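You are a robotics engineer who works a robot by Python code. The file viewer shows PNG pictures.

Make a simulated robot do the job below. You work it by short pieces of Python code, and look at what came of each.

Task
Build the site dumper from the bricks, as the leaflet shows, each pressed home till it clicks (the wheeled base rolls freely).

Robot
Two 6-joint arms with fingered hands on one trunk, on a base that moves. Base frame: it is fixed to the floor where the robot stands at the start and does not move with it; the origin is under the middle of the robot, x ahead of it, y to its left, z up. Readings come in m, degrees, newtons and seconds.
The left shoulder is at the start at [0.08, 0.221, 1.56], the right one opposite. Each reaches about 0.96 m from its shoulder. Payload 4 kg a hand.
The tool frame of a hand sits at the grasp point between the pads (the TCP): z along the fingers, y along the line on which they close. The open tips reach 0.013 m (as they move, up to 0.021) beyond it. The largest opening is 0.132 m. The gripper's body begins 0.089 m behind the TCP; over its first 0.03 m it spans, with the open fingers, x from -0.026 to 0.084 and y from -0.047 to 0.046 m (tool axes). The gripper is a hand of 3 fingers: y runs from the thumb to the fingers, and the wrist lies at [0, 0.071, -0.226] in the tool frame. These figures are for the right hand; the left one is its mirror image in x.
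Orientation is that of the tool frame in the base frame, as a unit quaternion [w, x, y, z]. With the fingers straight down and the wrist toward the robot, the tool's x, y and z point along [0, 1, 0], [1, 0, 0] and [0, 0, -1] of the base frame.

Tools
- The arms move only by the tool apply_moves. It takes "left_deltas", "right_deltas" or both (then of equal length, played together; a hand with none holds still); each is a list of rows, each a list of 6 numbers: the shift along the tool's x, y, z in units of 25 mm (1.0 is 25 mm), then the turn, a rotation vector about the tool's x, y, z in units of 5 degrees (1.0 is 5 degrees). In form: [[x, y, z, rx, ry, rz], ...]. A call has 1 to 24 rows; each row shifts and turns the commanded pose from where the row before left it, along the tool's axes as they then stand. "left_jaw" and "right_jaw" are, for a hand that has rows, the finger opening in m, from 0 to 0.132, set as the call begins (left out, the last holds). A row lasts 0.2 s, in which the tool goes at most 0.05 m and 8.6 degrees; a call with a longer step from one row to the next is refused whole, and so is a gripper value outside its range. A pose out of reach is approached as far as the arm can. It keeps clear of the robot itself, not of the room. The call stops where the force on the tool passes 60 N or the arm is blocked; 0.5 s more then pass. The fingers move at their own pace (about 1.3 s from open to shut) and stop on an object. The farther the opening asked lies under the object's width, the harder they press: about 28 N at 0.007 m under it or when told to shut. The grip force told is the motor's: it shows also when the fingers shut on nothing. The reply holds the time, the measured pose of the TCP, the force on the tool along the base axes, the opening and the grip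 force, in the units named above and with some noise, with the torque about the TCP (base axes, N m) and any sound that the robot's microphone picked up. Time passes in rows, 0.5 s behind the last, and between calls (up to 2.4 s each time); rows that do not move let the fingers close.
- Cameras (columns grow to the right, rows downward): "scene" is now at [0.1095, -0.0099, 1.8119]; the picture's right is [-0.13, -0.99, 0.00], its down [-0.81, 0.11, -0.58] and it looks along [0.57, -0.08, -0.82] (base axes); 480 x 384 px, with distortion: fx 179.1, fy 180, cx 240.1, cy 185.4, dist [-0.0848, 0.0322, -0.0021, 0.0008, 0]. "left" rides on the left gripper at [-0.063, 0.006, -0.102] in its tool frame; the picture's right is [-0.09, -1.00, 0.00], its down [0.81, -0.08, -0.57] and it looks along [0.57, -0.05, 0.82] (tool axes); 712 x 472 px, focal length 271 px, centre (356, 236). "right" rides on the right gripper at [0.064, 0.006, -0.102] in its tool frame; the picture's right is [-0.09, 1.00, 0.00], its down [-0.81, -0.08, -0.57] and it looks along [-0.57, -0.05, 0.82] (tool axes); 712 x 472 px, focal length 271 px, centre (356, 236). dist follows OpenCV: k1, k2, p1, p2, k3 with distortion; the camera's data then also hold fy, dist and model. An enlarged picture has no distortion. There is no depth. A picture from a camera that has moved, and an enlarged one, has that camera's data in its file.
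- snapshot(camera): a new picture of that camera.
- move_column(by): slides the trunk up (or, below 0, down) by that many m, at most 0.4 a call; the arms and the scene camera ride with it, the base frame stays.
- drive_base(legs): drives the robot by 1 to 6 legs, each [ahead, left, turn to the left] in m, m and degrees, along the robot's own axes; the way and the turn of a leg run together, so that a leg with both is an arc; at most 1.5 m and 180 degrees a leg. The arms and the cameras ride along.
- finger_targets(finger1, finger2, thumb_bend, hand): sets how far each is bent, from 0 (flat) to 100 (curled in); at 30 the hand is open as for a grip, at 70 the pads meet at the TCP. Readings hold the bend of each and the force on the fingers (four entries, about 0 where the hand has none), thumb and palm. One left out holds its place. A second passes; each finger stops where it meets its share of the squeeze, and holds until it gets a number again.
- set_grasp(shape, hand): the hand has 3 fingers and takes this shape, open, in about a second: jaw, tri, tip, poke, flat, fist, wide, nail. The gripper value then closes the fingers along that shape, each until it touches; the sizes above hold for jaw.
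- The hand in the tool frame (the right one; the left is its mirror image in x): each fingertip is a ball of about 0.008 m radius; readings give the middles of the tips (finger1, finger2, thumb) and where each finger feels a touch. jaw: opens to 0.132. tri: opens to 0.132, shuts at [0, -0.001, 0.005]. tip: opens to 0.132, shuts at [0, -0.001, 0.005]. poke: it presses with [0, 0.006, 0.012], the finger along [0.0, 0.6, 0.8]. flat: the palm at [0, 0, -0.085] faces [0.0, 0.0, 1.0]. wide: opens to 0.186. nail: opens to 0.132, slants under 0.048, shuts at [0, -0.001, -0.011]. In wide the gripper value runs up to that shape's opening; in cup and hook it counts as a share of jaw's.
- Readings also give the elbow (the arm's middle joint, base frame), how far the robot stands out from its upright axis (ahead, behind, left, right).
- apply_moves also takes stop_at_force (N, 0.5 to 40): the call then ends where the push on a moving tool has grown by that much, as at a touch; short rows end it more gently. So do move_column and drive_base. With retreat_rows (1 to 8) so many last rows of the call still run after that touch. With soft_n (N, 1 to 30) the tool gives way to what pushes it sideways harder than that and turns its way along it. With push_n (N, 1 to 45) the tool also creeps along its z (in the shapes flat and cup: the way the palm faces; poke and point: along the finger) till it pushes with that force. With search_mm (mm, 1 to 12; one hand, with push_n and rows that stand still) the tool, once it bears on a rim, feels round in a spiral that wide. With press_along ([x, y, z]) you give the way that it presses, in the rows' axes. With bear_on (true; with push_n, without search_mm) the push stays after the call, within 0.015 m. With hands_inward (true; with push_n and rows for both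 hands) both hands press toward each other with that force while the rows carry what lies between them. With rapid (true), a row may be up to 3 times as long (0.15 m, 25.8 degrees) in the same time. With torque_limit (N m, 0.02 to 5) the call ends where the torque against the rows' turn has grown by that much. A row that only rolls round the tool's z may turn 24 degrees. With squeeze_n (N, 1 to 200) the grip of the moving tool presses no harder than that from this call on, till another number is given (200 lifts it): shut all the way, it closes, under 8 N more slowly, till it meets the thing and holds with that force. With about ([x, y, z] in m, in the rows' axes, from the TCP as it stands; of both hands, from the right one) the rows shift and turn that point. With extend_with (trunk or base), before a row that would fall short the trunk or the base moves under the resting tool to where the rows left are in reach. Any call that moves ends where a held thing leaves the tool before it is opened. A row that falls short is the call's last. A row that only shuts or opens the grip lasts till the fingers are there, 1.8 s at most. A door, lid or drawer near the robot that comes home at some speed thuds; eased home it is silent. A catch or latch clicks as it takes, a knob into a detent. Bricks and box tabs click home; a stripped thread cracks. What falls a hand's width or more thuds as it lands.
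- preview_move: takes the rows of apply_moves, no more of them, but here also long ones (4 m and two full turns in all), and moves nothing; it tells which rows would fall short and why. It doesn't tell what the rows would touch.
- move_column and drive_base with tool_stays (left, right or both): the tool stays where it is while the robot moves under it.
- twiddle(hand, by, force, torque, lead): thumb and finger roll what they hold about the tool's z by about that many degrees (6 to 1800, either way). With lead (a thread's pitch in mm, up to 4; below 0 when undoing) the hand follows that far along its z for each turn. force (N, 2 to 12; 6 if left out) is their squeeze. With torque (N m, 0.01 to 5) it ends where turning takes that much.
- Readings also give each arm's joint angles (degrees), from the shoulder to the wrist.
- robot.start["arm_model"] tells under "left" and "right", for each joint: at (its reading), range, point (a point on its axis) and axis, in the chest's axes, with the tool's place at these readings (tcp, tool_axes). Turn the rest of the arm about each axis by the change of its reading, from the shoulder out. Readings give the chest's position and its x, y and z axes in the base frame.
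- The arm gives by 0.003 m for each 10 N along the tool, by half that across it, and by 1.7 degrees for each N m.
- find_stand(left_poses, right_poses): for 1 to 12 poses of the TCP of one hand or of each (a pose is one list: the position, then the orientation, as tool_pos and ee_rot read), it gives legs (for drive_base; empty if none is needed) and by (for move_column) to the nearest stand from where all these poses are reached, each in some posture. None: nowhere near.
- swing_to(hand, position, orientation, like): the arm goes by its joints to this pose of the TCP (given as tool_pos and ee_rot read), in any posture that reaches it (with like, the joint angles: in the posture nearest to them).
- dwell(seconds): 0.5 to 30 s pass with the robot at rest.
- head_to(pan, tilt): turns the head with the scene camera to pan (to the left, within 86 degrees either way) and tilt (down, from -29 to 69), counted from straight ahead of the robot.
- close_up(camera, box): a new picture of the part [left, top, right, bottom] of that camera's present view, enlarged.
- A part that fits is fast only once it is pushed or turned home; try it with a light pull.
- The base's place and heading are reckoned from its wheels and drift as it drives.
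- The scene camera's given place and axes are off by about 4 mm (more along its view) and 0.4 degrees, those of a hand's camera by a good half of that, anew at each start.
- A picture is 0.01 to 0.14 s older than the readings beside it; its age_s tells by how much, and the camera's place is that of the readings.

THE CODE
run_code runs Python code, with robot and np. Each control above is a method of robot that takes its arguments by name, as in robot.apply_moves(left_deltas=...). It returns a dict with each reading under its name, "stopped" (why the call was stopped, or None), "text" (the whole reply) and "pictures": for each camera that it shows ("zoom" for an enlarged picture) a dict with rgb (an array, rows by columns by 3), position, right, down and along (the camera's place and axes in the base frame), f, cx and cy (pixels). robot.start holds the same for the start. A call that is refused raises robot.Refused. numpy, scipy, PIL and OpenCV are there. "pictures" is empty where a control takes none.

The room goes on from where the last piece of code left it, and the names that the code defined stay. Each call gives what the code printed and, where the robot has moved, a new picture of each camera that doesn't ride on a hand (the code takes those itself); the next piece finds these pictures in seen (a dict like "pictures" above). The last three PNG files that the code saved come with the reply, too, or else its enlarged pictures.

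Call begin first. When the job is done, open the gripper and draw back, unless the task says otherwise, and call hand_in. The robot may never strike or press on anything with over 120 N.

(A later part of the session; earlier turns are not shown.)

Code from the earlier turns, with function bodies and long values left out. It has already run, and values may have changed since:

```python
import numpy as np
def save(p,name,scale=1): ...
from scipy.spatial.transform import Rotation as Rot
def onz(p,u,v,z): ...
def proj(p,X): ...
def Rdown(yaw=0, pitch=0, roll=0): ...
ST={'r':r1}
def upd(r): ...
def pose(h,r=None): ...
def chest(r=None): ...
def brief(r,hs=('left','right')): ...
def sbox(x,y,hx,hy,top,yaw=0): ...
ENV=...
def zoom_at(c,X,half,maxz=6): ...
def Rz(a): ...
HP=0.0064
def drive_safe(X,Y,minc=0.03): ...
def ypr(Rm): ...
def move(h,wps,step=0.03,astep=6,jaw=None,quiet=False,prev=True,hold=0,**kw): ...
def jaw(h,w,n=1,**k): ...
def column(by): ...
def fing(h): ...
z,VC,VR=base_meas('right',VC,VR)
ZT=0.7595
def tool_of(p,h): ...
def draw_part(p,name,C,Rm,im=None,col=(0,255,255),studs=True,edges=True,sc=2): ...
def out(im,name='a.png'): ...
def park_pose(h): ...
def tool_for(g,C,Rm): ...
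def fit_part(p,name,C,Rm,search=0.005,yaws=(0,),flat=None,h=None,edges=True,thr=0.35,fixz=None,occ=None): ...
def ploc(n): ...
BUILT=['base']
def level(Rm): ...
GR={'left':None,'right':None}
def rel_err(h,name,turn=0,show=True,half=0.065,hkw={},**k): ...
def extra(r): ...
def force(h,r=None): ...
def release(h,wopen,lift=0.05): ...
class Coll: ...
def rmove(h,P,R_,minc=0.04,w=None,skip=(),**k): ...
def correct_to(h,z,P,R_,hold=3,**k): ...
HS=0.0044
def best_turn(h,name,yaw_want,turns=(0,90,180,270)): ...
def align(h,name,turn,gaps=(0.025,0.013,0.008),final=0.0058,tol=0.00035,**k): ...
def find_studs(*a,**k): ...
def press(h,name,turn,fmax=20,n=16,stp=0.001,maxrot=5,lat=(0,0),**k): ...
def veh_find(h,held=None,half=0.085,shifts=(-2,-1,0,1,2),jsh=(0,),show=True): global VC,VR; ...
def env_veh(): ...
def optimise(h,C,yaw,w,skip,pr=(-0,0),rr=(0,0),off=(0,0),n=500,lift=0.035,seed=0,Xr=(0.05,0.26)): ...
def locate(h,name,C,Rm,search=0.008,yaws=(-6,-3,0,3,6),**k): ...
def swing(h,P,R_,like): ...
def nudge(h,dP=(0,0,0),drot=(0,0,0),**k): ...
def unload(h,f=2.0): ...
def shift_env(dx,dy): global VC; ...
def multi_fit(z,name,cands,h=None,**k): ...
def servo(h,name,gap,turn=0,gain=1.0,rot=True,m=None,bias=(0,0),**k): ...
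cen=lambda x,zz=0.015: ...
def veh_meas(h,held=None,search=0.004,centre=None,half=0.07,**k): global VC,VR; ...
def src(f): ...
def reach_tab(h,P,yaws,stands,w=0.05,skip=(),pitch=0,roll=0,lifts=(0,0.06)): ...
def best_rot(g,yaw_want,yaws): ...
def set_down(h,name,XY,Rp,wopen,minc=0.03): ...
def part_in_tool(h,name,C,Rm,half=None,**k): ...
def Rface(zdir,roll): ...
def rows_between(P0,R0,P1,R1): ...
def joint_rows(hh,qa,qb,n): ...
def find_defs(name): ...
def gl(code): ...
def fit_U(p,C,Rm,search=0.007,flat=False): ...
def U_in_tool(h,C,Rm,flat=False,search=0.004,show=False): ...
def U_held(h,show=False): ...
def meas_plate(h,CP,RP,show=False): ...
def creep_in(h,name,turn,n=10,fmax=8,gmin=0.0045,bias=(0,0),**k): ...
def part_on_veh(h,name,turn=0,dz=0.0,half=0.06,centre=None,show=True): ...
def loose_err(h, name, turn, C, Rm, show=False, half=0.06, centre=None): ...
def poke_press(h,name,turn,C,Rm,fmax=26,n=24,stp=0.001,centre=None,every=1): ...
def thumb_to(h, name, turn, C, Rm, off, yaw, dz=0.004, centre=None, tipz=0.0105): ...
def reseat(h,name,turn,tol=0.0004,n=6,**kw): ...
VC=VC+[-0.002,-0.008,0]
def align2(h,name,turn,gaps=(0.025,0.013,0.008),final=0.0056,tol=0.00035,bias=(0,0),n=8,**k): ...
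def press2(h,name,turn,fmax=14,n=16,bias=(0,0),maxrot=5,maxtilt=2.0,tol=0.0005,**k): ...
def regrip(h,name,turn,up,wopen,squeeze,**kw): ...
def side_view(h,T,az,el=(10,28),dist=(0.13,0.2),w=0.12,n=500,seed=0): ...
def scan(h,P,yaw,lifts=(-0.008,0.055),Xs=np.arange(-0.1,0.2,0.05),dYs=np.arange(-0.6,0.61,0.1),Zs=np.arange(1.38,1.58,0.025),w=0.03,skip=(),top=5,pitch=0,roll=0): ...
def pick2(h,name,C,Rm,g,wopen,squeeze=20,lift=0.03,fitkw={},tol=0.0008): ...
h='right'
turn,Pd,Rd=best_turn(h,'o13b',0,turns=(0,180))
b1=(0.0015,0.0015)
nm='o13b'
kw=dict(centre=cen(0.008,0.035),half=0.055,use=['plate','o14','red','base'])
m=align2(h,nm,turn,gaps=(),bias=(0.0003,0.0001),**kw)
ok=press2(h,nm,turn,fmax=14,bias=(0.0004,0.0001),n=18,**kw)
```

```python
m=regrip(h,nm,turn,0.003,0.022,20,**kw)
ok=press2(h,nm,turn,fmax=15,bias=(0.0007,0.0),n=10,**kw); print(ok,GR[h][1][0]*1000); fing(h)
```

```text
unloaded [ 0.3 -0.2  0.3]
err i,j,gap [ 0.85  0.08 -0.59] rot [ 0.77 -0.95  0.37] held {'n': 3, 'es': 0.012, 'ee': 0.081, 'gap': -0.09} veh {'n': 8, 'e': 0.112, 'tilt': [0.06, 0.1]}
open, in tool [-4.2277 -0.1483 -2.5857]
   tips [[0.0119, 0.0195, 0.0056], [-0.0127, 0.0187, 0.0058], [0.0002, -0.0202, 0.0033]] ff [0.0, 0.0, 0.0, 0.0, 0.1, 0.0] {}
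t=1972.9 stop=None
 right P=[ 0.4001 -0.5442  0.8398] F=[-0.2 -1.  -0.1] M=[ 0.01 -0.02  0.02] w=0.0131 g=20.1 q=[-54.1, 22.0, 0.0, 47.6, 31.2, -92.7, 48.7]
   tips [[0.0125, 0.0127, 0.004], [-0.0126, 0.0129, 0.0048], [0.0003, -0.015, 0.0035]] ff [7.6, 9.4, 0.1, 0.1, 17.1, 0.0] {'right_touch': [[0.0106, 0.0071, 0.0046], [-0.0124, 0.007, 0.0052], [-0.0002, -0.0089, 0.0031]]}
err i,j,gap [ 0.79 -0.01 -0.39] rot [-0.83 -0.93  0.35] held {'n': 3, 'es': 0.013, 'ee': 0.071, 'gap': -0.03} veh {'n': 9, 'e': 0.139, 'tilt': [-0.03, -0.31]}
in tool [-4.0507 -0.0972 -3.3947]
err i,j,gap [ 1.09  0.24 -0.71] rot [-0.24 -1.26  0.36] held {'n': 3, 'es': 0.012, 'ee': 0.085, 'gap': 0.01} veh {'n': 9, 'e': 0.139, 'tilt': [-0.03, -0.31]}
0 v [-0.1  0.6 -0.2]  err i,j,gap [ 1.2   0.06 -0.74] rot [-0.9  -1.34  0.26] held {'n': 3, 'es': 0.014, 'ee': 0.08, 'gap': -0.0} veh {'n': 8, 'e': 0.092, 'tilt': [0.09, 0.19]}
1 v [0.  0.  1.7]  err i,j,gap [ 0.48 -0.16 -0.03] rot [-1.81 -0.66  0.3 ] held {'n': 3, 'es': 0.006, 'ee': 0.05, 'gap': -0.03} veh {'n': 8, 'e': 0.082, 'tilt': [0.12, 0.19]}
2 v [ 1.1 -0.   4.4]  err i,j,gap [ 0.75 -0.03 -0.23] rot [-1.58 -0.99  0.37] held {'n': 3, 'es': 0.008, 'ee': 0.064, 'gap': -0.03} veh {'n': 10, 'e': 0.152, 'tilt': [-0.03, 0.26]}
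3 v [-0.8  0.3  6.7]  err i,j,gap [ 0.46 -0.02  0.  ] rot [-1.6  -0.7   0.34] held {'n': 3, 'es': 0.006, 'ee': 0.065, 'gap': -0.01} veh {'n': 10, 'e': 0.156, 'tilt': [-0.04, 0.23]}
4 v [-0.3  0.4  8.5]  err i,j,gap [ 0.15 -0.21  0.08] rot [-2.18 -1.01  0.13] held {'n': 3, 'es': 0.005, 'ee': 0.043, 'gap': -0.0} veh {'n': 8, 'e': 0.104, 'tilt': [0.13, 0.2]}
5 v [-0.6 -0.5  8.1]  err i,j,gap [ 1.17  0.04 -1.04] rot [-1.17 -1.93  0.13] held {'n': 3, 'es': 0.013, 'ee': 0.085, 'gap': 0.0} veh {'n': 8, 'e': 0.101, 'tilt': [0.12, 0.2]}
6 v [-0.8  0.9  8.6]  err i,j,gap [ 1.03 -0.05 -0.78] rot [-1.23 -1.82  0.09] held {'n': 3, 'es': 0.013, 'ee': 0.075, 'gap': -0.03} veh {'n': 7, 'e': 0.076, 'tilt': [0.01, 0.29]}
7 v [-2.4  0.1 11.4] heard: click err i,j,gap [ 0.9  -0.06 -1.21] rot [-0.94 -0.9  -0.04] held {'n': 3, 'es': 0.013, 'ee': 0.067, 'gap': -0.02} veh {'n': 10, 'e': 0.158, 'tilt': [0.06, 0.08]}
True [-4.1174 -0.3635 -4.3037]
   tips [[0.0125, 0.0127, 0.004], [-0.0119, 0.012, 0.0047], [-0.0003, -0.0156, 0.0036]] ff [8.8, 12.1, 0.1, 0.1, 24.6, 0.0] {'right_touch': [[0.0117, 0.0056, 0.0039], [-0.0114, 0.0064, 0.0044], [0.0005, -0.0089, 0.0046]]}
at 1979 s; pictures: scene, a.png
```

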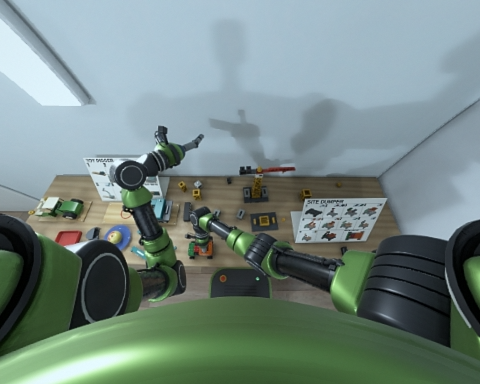

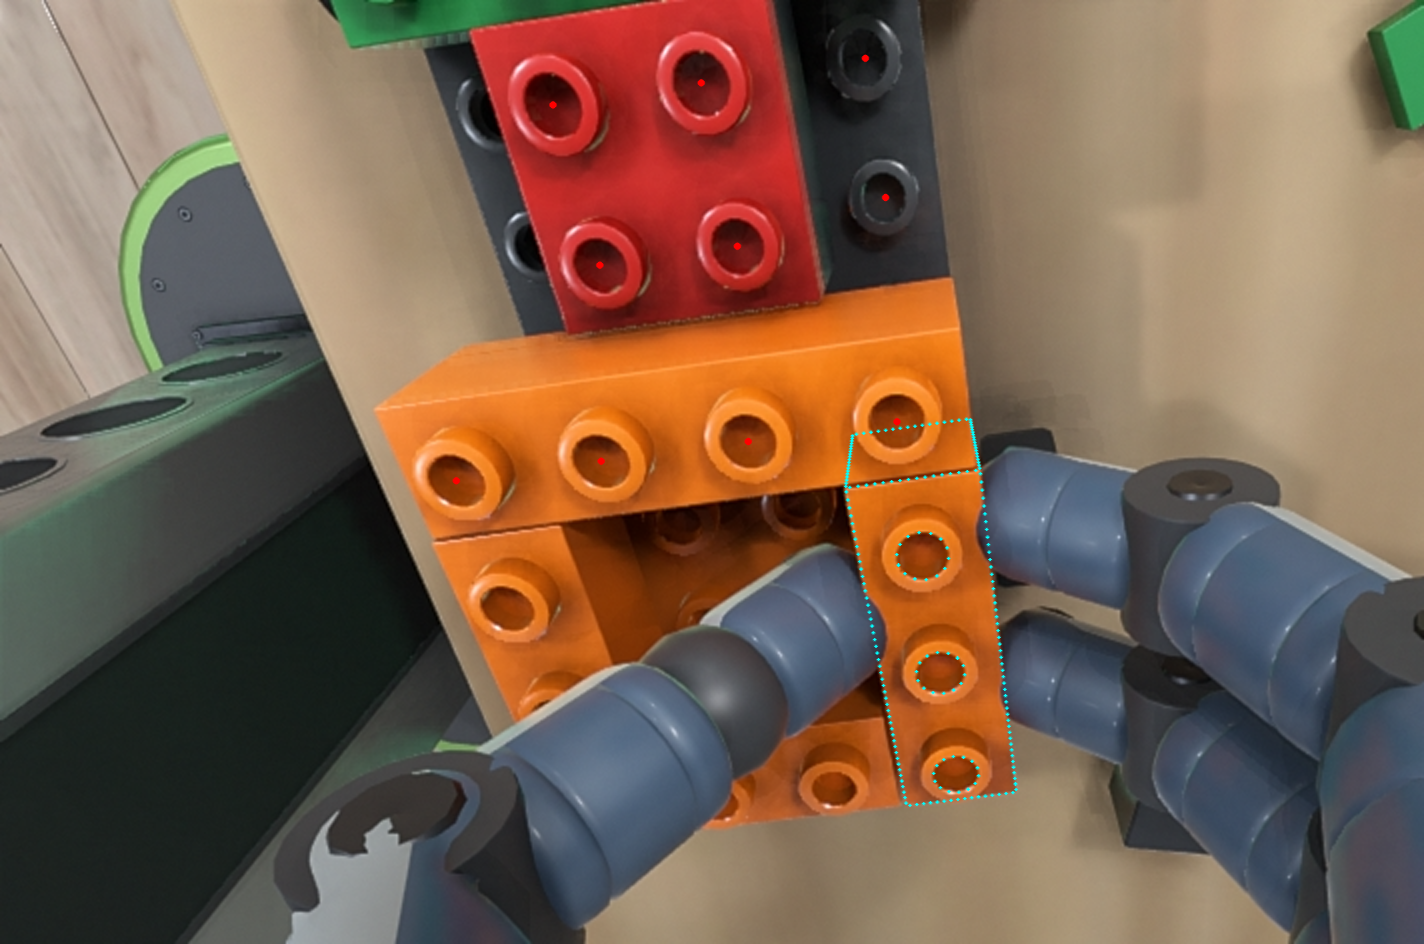

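```python
release(h,0.025,lift=0.06); BUILT.append('o13b'); z=veh_find(h,shifts=(0,))
r=rmove(h,*park_pose(h),minc=0.03,stop_at_force=6)
drive_safe(-0.05,-0.70); drive_safe(-0.05,-0.54); column(1.49-chest()[0][2])
zs=zoom_at('scene',np.array([0.45,-0.48,0.77]),0.10); save(zs,'z.png',2)
TL=np.array([0.4985,-0.476,ZT+HP+HS]); print(proj(zs,np.array([TL-[0,0,HS]]))*2)
VSK=tuple(k for k in ENV if k.startswith('v'))
sts=[tuple(chest()[0].round(3).tolist()),(-0.02,-0.50,1.49),(-0.02,-0.60,1.49)]
reach_tab('left',TL-[0,0,0.01],(113,),sts,w=0.03,skip=('tile','table'))
reach_tab('left',VC+VR@ploc('tile')-[0,0,0.01],(92,),sts,w=0.03,skip=VSK)
```

```text
released [0.6 0.5 0. ] 
t=1985.2 stop=None
 right P=[ 0.4006 -0.5434  0.897 ] F=[-0.9  1.2  0.6] M=[-0.05 -0.03  0.01] w=0.0246 g=0.0 q=[-54.0, 17.9, 0.0, 64.2, 32.1, -103.4, 55.2]
hypotheses [(0, 0, 24)]
vehicle [ 0.3738 -0.5063  0.7948] [ -0.09   0.07 -88.94] {'n': 24, 'e': 0.216}
route 2 min clearance 0.030 []
t=2016.4 stop=None
 right P=[ 0.6466 -0.9336  1.3519] F=[-0.5  0.4 -0.6] M=[ 0.01 -0.01  0.02] w=0.0246 g=0.1 q=[14.2, -0.8, 0.0, 143.5, 55.3, -85.2, 69.4]
base [0.4969, -0.491, 49.0] un [ 0.6963 -0.0517] None
baseW [-0.0519 -0.6966 -0.6   ]
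base [0.3807, -0.3918, 48.8] un [ 0.5436 -0.0515] None
baseW [-0.0516 -0.5439 -0.8   ]
chest [-0.0475 -0.5458  1.489 ] None
[[479.2664 307.8251]]
left (-0.047, -0.546, 1.489) 113:m50 e52 c0.026
left (-0.02, -0.5, 1.49) 113:m53 e56 c0.026
left (-0.02, -0.6, 1.49) 113:m47 e61 c0.026
left (-0.047, -0.546, 1.489) 92:m29 e87 c0.038
left (-0.02, -0.5, 1.49) 92:m34 e89 c0.039
left (-0.02, -0.6, 1.49) 92:m23 e91 c0.038
at 2022 s; pictures: scene, a.png, z.png
```

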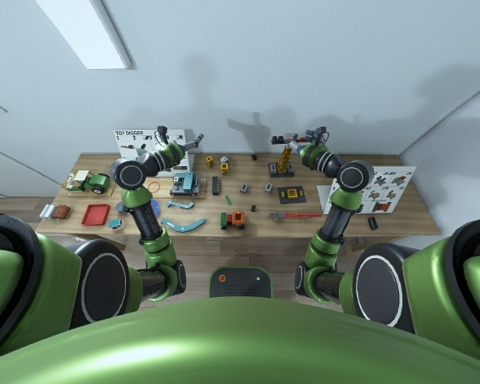

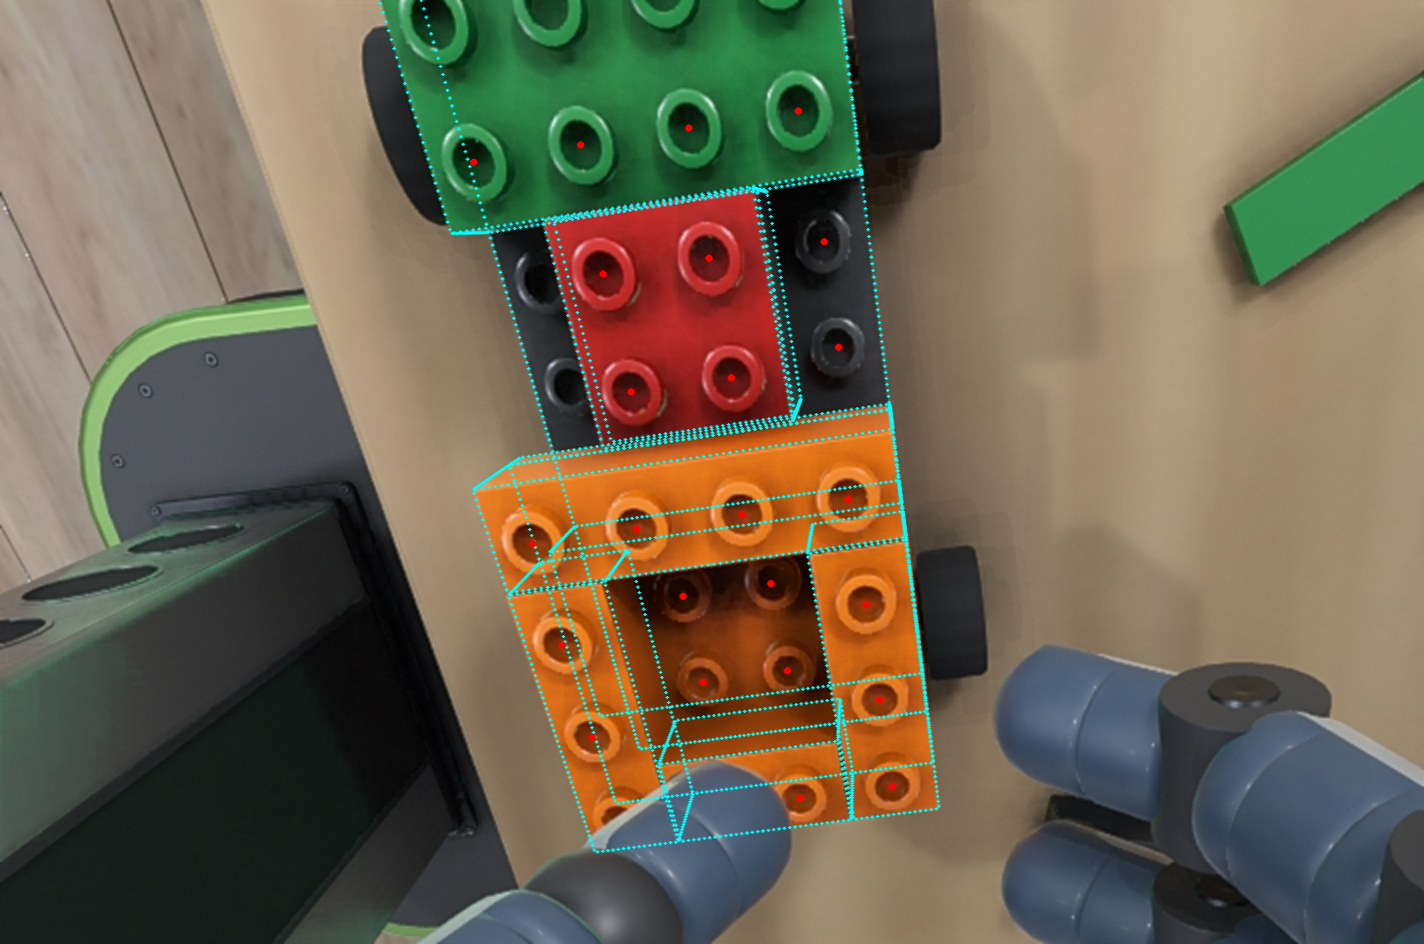

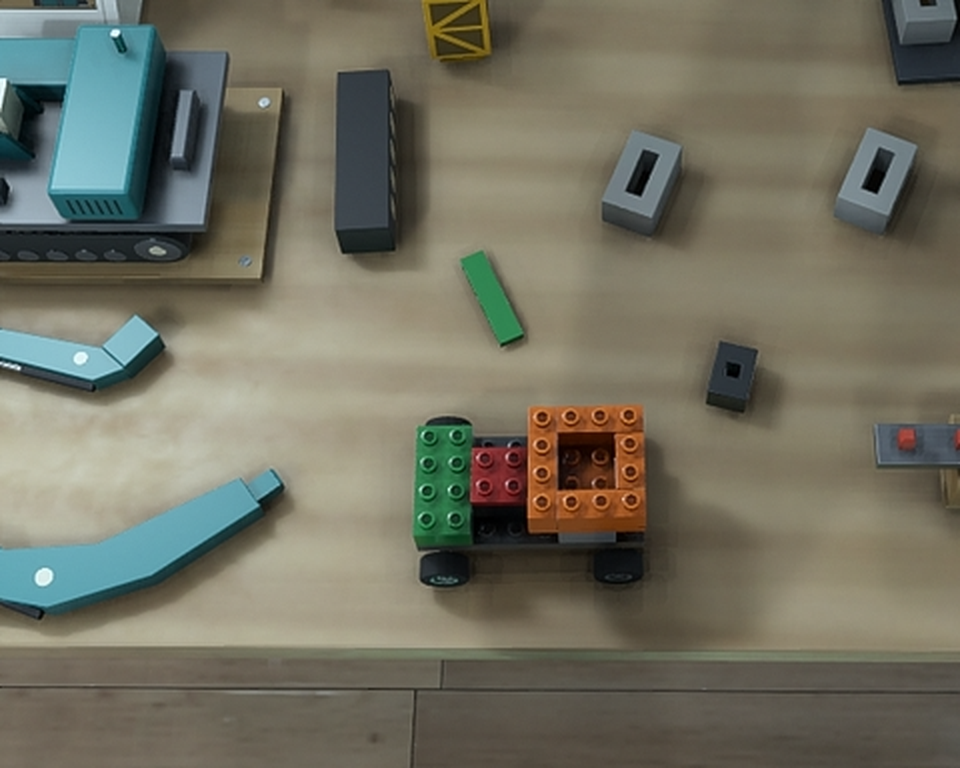

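```python
cs=np.array([onz(zs,u/2,v/2,ZT+HP) for u,v in ((461,257),(482,251),(524,336),(502,342))]); TL=cs.mean(0)+[0,0,HS]; d=(cs[0]+cs[1]-cs[2]-cs[3]); a=np.degrees(np.arctan2(d[1],d[0])); print(TL,a)
ENV['tile']=sbox(TL[0],TL[1],0.032,0.008,ZT+HP,a)
h='left'; upd(robot.set_grasp(shape='nail',hand=h)); r=jaw(h,0.04,n=3)
r=rmove(h,TL+[0,0,0.045],Rdown(a+90),minc=0.03,w=0.04,stop_at_force=5,hold=3)
z=zoom_at(h,TL,0.05); C,Rm,info=fit_part(z,'tile',TL,Rz(a-90),flat=0.5,h=h); print(C,ypr(Rm),info); out(draw_part(z,'tile',C,Rm,studs=False)); fing(h)
```

```text
[ 0.5065 -0.4837  0.7703] 24.71396175539585
route 2 min clearance 0.030 []
t=2048.8 stop=None
 left P=[ 0.5054 -0.4838  0.8148] F=[-0.1 -0.2 -1.3] M=[0.02 0.04 0.01] w=0.0399 g=0.0 q=[-11.1, 12.6, 0.0, 68.7, 36.4, -60.4, 113.9]
[ 0.5049 -0.4816  0.7703] [ -0.05   0.02 -64.98] {'n': 0, 'es': -1, 'ee': 0.035, 'gap': 0.01}
   tips [[-0.0121, 0.028, -0.0096], [0.0119, 0.0283, -0.0108], [-0.0001, -0.029, -0.0116]] ff [0.0, 0.0, 0.0, 0.0, 0.0, 0.1] {}
at 2049 s; pictures: scene, a.png
```

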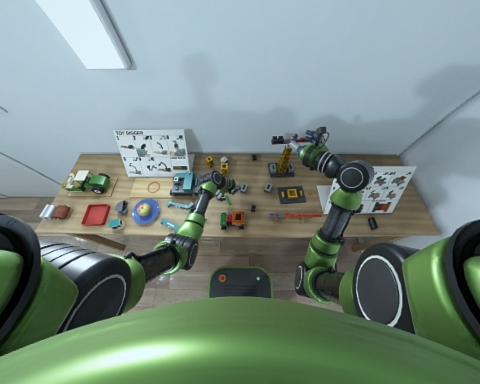

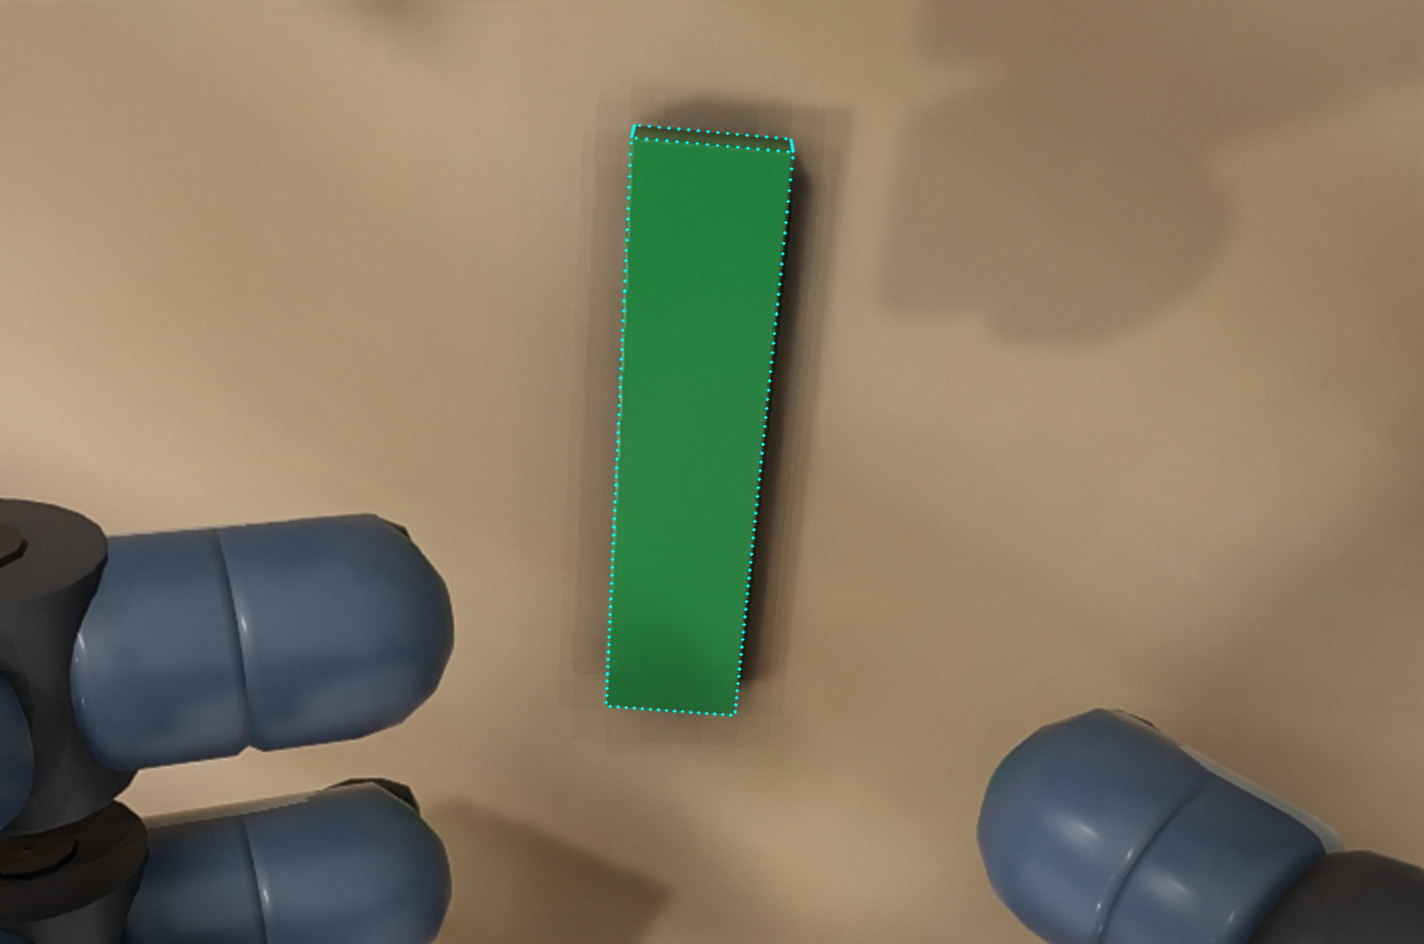

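```python
TL,RT=C,level(Rm)
gT=(np.array([0,-0.0005,-0.0115]),Rdown(ypr(RT)[2]+180).T@RT)   # nails at tool z=-0.001 on the table
def tile_in_tool(h,C,Rm,flat=0.5,show=False):
    z=zoom_at(h,C,0.045); C2,R2,info=fit_part(z,'tile',C,Rm,flat=flat,h=h); Pt,Rt=tool_of(z,h); g=(Rt.T@(C2-Pt),Rt.T@R2)
    print('tile in tool',(g[0]*1000).round(2),np.degrees(Rot.from_matrix(g[1]@gT[1].T).as_rotvec()).round(1),'world',C2,ypr(R2),info['ee'])
    if show: out(draw_part(z,'tile',C2,R2,studs=False))
    return C2,R2,z,g
Pg,Rg=tool_for(gT,TL,RT); move(h,[(Pg+[0,0,0.022],Rg)],step=0.01,hold=3,jaw=0.026,stop_at_force=3,quiet=True)
for up in (0.008,0.004):
    TL,R2,z,g=tile_in_tool(h,TL,RT); RT=level(R2); Pg,Rg=tool_for(gT,TL,RT); r=correct_to(h,z,Pg+[0,0,up],Rg,step=0.004,stop_at_force=3)
for i in range(9):
    r=nudge(h,(0,0,-0.001),hold=2); F=force(h); print(i,F.round(1))
    if F[2]>2.5: break
fing(h); TL,R2,z,g=tile_in_tool(h,TL,RT,show=True)
```

```text
tile in tool [ 0.47  0.54 10.68] [0.  0.1 0. ] world [ 0.5056 -0.4818  0.7696] [  0.01   0.   -64.88] 0.031
tile in tool [-2.    1.14 -4.12] [0.1 0.1 0. ] world [ 0.505  -0.4807  0.7711] [ -0.08   0.02 -64.97] 0.028
0 [0.4 1.2 0.5]
1 [ 0.6  0.5 -0.2]
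2 [ 0.4 -0.5  0.6]
3 [-0.1 -0.2  0.7]
4 [-0.3  0.5  0.6]
5 [-0.7  0.1  3.2]
   tips [[-0.0121, 0.0208, -0.0125], [0.0121, 0.021, -0.0102], [0.0005, -0.0218, -0.0127]] ff [0.1, 0.0, 0.0, 0.0, 3.3, 0.1] {'left_touch': [None, None, [-0.002, -0.0204, -0.0019]]}
tile in tool [  1.84  -1.44 -13.18] [-0.5 -0.2  0. ] world [ 0.5053 -0.481   0.7705] [ -0.08   0.01 -64.85] 0.027
at 2058 s; pictures: scene, a.png
```

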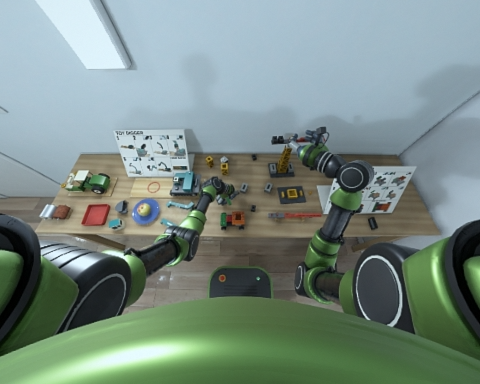

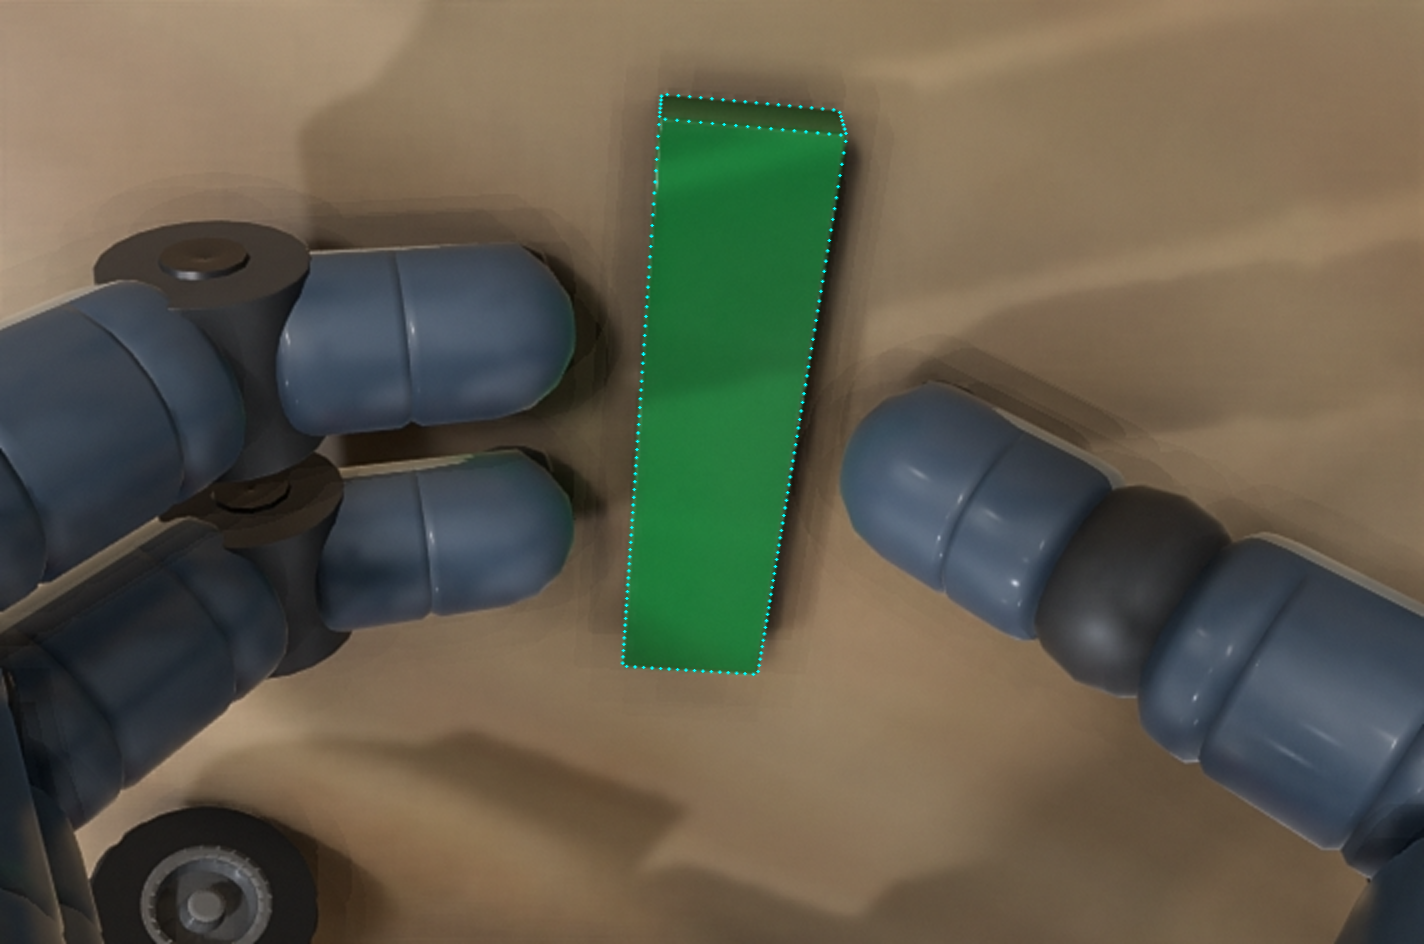

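```python
P,R_=pose(h)
for k in range(3):
    nudge(h,R_@[0.0005,-0.0002,0.0004],R_@np.array([1.0,0,0]),hold=2); print(force(h).round(1)); fing(h)
    ff=ST['r']['left_finger forces']
    if ff[0]+ff[1]>0.6: break
r=jaw(h,0.0,n=8,squeeze_n=5,push_n=3); brief(r,(h,)); fing(h); print(extra(r))
TL,R2,z,g=tile_in_tool(h,TL,RT,flat=None,show=True)
```

```text
[0.5 1.1 4.8]
   tips [[-0.0121, 0.0208, -0.0125], [0.0121, 0.021, -0.0102], [-0.0001, -0.0203, -0.0118]] ff [0.0, 0.1, 0.0, 0.0, 4.2, 0.1] {'left_touch': [None, None, [0.0, -0.0203, -0.0009]]}
[-0.   1.7  3.5]
   tips [[-0.0121, 0.0208, -0.0125], [0.0121, 0.021, -0.0102], [-0.0005, -0.0231, -0.0121]] ff [0.0, 0.8, 0.0, 0.1, 2.8, 0.1] {'left_touch': [None, [0.0116, 0.0208, -0.0028], [0.0006, -0.0219, -0.0012]]}
t=2061.5 stop=None
 left P=[ 0.5057 -0.4802  0.7571] F=[-0.3  0.2  2.4] M=[0.   0.01 0.  ] w=0.0119 g=5.1 q=[-9.7, 15.7, 0.0, 53.4, 44.9, -51.0, 101.9]
   tips [[-0.012, 0.013, -0.0103], [0.0121, 0.0117, -0.0109], [0.0006, -0.014, -0.0129]] ff [1.2, 1.3, 0.0, 0.0, 4.1, 0.0] {'left_touch': [[-0.0125, 0.0074, -0.0092], [0.0111, 0.0063, -0.0089], [0.0006, -0.0087, -0.0081]]}

tile in tool [  0.25  -2.02 -13.18] [-2.5  0.3 -1.4] world [ 0.5055 -0.4817  0.7704] [ -0.23   0.16 -63.55] 0.028
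at 2062 s; pictures: scene, a.png
```

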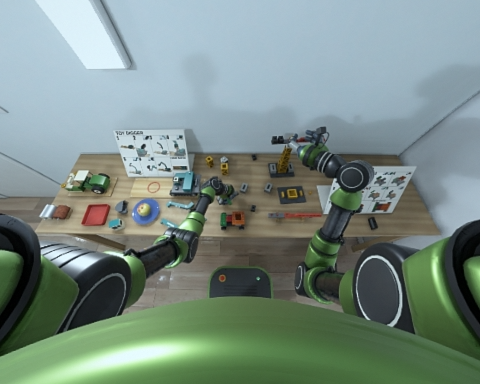

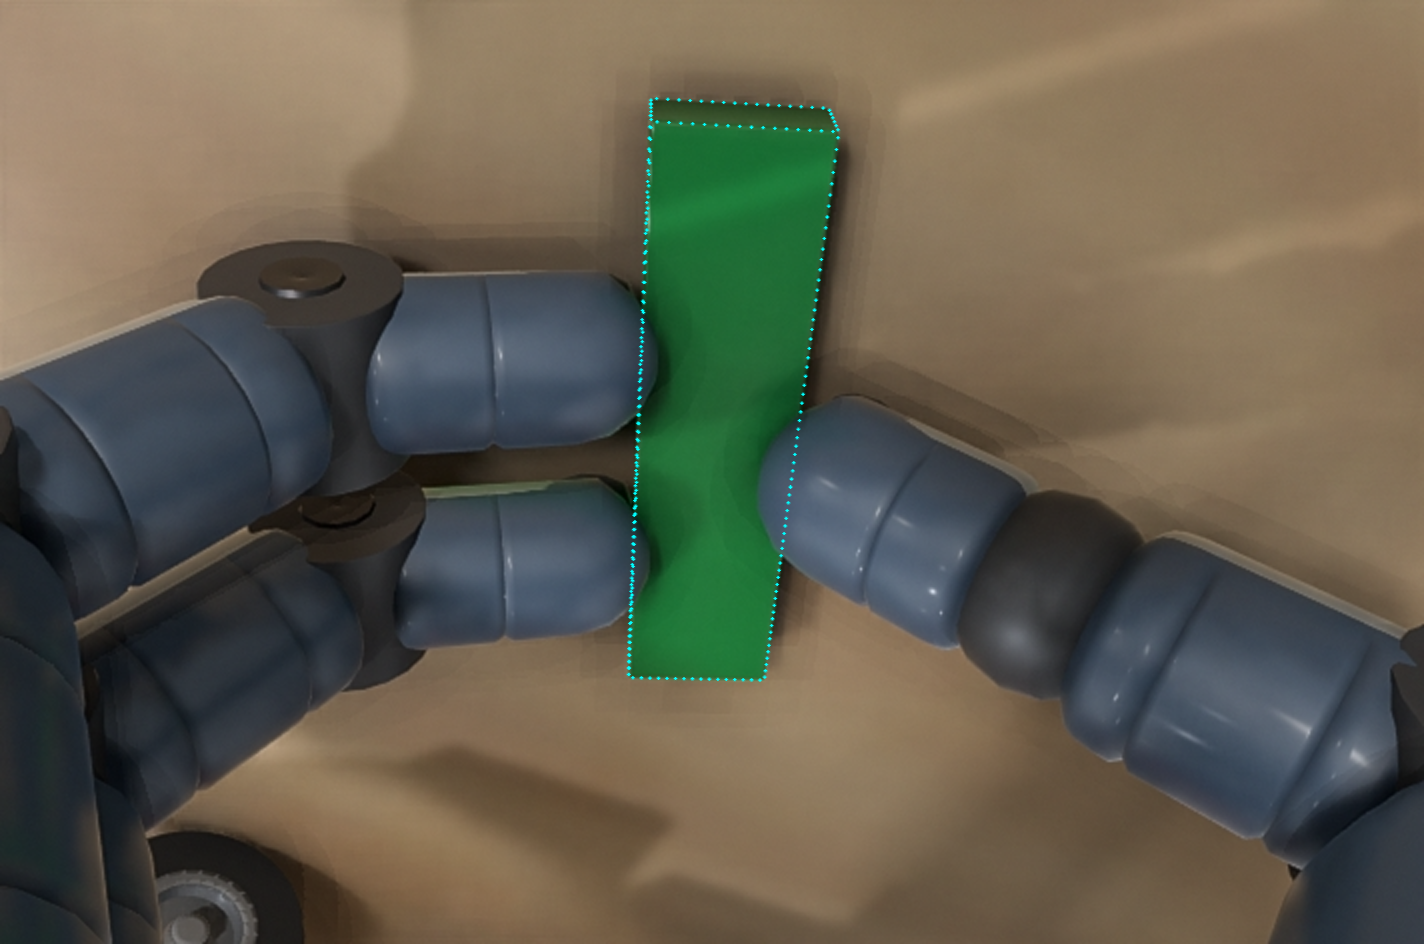

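```python
for i in range(4):
    r=nudge(h,(0,0,0.0015),hold=2); print(force(h).round(1),r['left_grip_width'],r['left_grasp_force'],extra(r)); fing(h)
    P,R_=pose(h); TL,R2,z,g=tile_in_tool(h,P+R_@g[0],R_@g[1],flat=None,show=i==3)
```

```text
[0.8 0.  0.9] 0.0113 4.9 
   tips [[-0.012, 0.013, -0.0103], [0.0121, 0.0117, -0.0109], [0.0006, -0.014, -0.0129]] ff [1.0, 1.2, 0.1, 0.0, 2.4, 0.0] {'left_touch': [[-0.0118, 0.0076, -0.0081], [0.0107, 0.0068, -0.0082], [0.0004, -0.0089, -0.008]]}
tile in tool [  0.02  -1.9  -12.47] [-2.8  0.2 -1.5] world [ 0.507  -0.4821  0.7707] [ -0.23   0.37 -63.35] 0.034
[-0.3  1.2  3. ] 0.0099 5.1 
   tips [[-0.0124, 0.0122, -0.0128], [0.0128, 0.0114, -0.0107], [-0.0001, -0.012, -0.0136]] ff [0.8, 1.3, 0.0, 0.0, 2.3, 0.0] {'left_touch': [[-0.0161, 0.0063, -0.0039], [0.0085, 0.0052, -0.0044], [0.0003, -0.0093, -0.0063]]}
tile in tool [ 0.08 -2.84 -9.71] [-3.   1.4 -0.9] world [ 0.5055 -0.483   0.769 ] [ -1.43   0.67 -63.98] 0.063
[ 0.  -0.6 -0.3] 0.0084 5.2 
   tips [[-0.0119, 0.0122, -0.011], [0.0128, 0.0114, -0.0107], [-0.0005, -0.0117, -0.013]] ff [1.1, 1.2, 0.1, 0.1, 3.5, 0.1] {'left_touch': [[-0.0146, 0.0059, -0.0042], [0.0082, 0.006, -0.004], [0.0015, -0.01, -0.0037]]}
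tile in tool [ 0.26 -3.09 -8.49] [-2.2  1.8 -0.3] world [ 0.5068 -0.4826  0.7705] [ -1.67  -0.15 -64.64] 0.068
[ 0.8 -1.1  3.2] 0.0001 4.5 stopped in row 3 (left hand): the held thing left the tool; the commanded pose is now the measured one
   tips [[-0.0121, 0.0056, -0.0107], [0.0117, 0.0044, -0.0106], [-0.0001, -0.0071, -0.0116]] ff [0.1, 0.0, 0.0, 0.0, 3.4, 0.0] {'left_touch': [None, None, [-0.0002, -0.0051, -0.0021]]}
tile in tool [ 2.31 -3.34 -4.79] [-1.5 -0.7 -0.3] world [ 0.506  -0.4842  0.7691] [  0.86  -0.91 -64.56] 0.035
at 2065 s; pictures: scene, a.png
```

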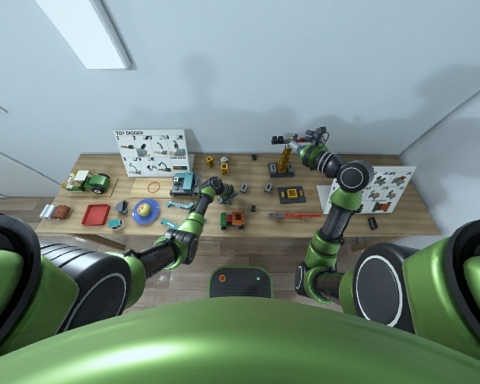

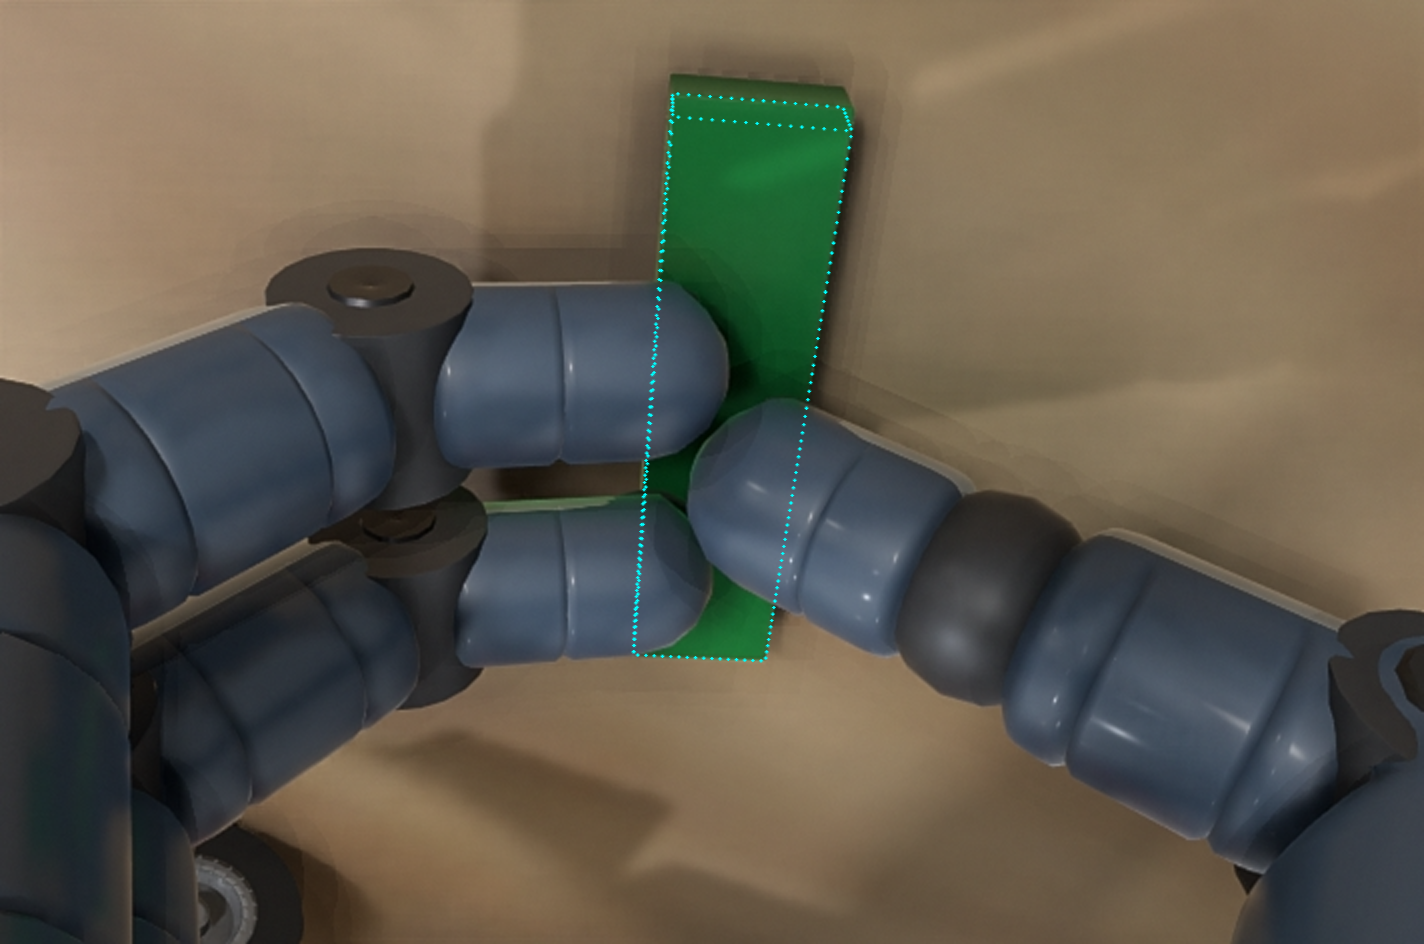

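```python
r=nudge(h,(0,0,0.045),step=0.008,hold=1)
upd(robot.set_grasp(shape='jaw',hand=h)); r=jaw(h,0.05,n=4)
z=zoom_at(h,TL,0.05); cands=[(TL+[0,0,0.001]+RT[:,1]*k*0.002,RT) for k in (-1,0,1)]
TL,R2,info=multi_fit(z,'tile',cands,h=h,flat=0.5); RT=level(R2); out(draw_part(z,'tile',TL,R2,studs=False))
for w in (0.018,0.006):
    r=jaw(h,w,n=3); print(r['left_grip_width']); fing(h)
print(Rdown(0,12)[:,1],Rdown(0,12)[:,2])
```

```text
[ 0.5065 -0.4814  0.7707] [ -0.03  -0.2  -64.6 ] {'n': 0, 'es': -1, 'ee': 0.05, 'gap': 0.0}
[ 0.5065 -0.4814  0.7707] [ -0.03  -0.2  -64.6 ] {'n': 0, 'es': -1, 'ee': 0.051, 'gap': 0.0}
[ 0.5049 -0.4825  0.7679] [  0.14   0.06 -64.71] {'n': 0, 'es': -1, 'ee': 0.051, 'gap': -0.03}
0.0187
   tips [[-0.013, 0.017, 0.0051], [0.0114, 0.0165, 0.0045], [0.0004, -0.0177, 0.0028]] ff [0.1, 0.0, 0.0, 0.1, 0.0, 0.0] {}
0.0074
   tips [[-0.0124, 0.0101, 0.0054], [0.0117, 0.0098, 0.0047], [0.0001, -0.0121, 0.0047]] ff [0.1, 0.1, 0.1, 0.1, 0.0, 0.0] {}
[0.9781 0.     0.2079] [ 0.2079  0.     -0.9781]
at 2074 s; pictures: scene, a.png
```

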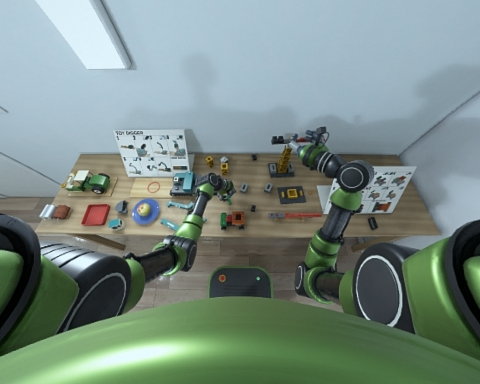

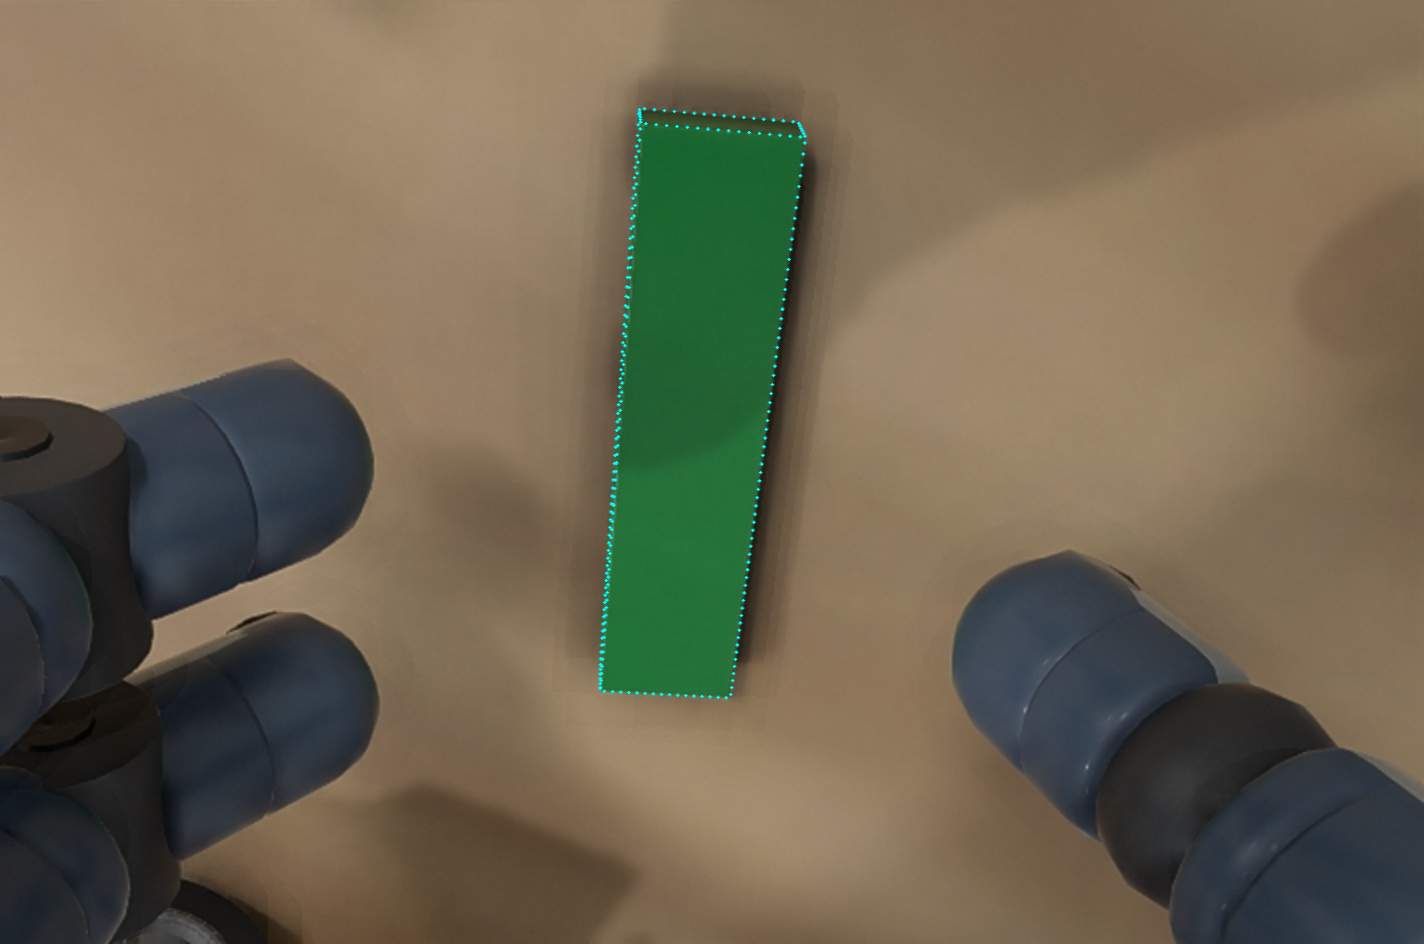

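```python
r=jaw(h,0.016,n=2); r=jaw(h,0.0105,n=3); fing(h)
def tips_vs_tile(C,Rm,Pt,Rt):
    tp=np.array(ST['r'][h+'_fingertips']); X=(Pt+tp@Rt.T-(C-Rm[:,2]*(HS+HP)))@Rm   # tile axes, from its bottom middle
    print('   tips (across, along, height)',(X*1000).round(1).tolist()); return X
yawT=ypr(RT)[2]+180; Rg=Rdown(yawT,-12); tp=np.array(ST['r'][h+'_fingertips']); fm=tp[:2].mean(0)*[0,1,1]
ax=Rdown(yawT)[:,1]
def tile_goal(TL,up): return TL-[0,0,HS+HP]+ax*0.0172+[0,0,0.0085+up]-Rg@fm
gT=(Rg.T@(TL-tile_goal(TL,0)),Rg.T@RT); print(gT[0])
move(h,[(tile_goal(TL,0.022),Rg)],step=0.008,astep=4,hold=3,stop_at_force=3,quiet=True)
for up in (0.010,0.005):
    TL,R2,z,g=tile_in_tool(h,TL,RT,flat=2); RT=level(R2); TL[2]=np.clip(TL[2],0.769,0.7715); tips_vs_tile(TL,RT,*tool_of(z,h)); r=correct_to(h,z,tile_goal(TL,up),Rg,step=0.004,stop_at_force=3)
TL,R2,z,g=tile_in_tool(h,TL,RT,flat=2,show=True); tips_vs_tile(TL,level(R2),*tool_of(z,h))
```

```text
tips [[-0.0116, 0.0134, 0.0052], [0.0121, 0.0129, 0.0048], [-0.0001, -0.0139, 0.0044]] ff [0.0, 0.0, 0.0, 0.0, 0.2, 0.0] {}
[-0.     -0.0042  0.0063]
tile in tool [ 1.07 -1.39 26.8 ] [ 0.  -0.1  0.2] world [ 0.5067 -0.4818  0.7709] [ -0.01   0.   -64.56] 0.04
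   tips (across, along, height) [[-19.0, 12.6, 28.8], [-18.5, -11.1, 29.4], [7.6, 1.3, 35.3]]
tile in tool [-0.69 -1.09 15.3 ] [-0.2  0.3 -0.3] world [ 0.5068 -0.4818  0.77  ] [ -0.01   0.   -64.65] 0.034
   tips (across, along, height) [[-16.2, 10.9, 17.7], [-15.9, -12.8, 18.0], [10.2, -0.7, 24.1]]
tile in tool [ 0.32 -3.31 10.86] [ 0.2 -0.3  0.3] world [ 0.5069 -0.4835  0.7711] [ -0.01   0.   -64.59] 0.038
   tips (across, along, height) [[-17.6, 11.9, 12.8], [-17.1, -11.8, 13.5], [9.0, 0.5, 19.3]]
at 2080 s; pictures: scene, a.png
```

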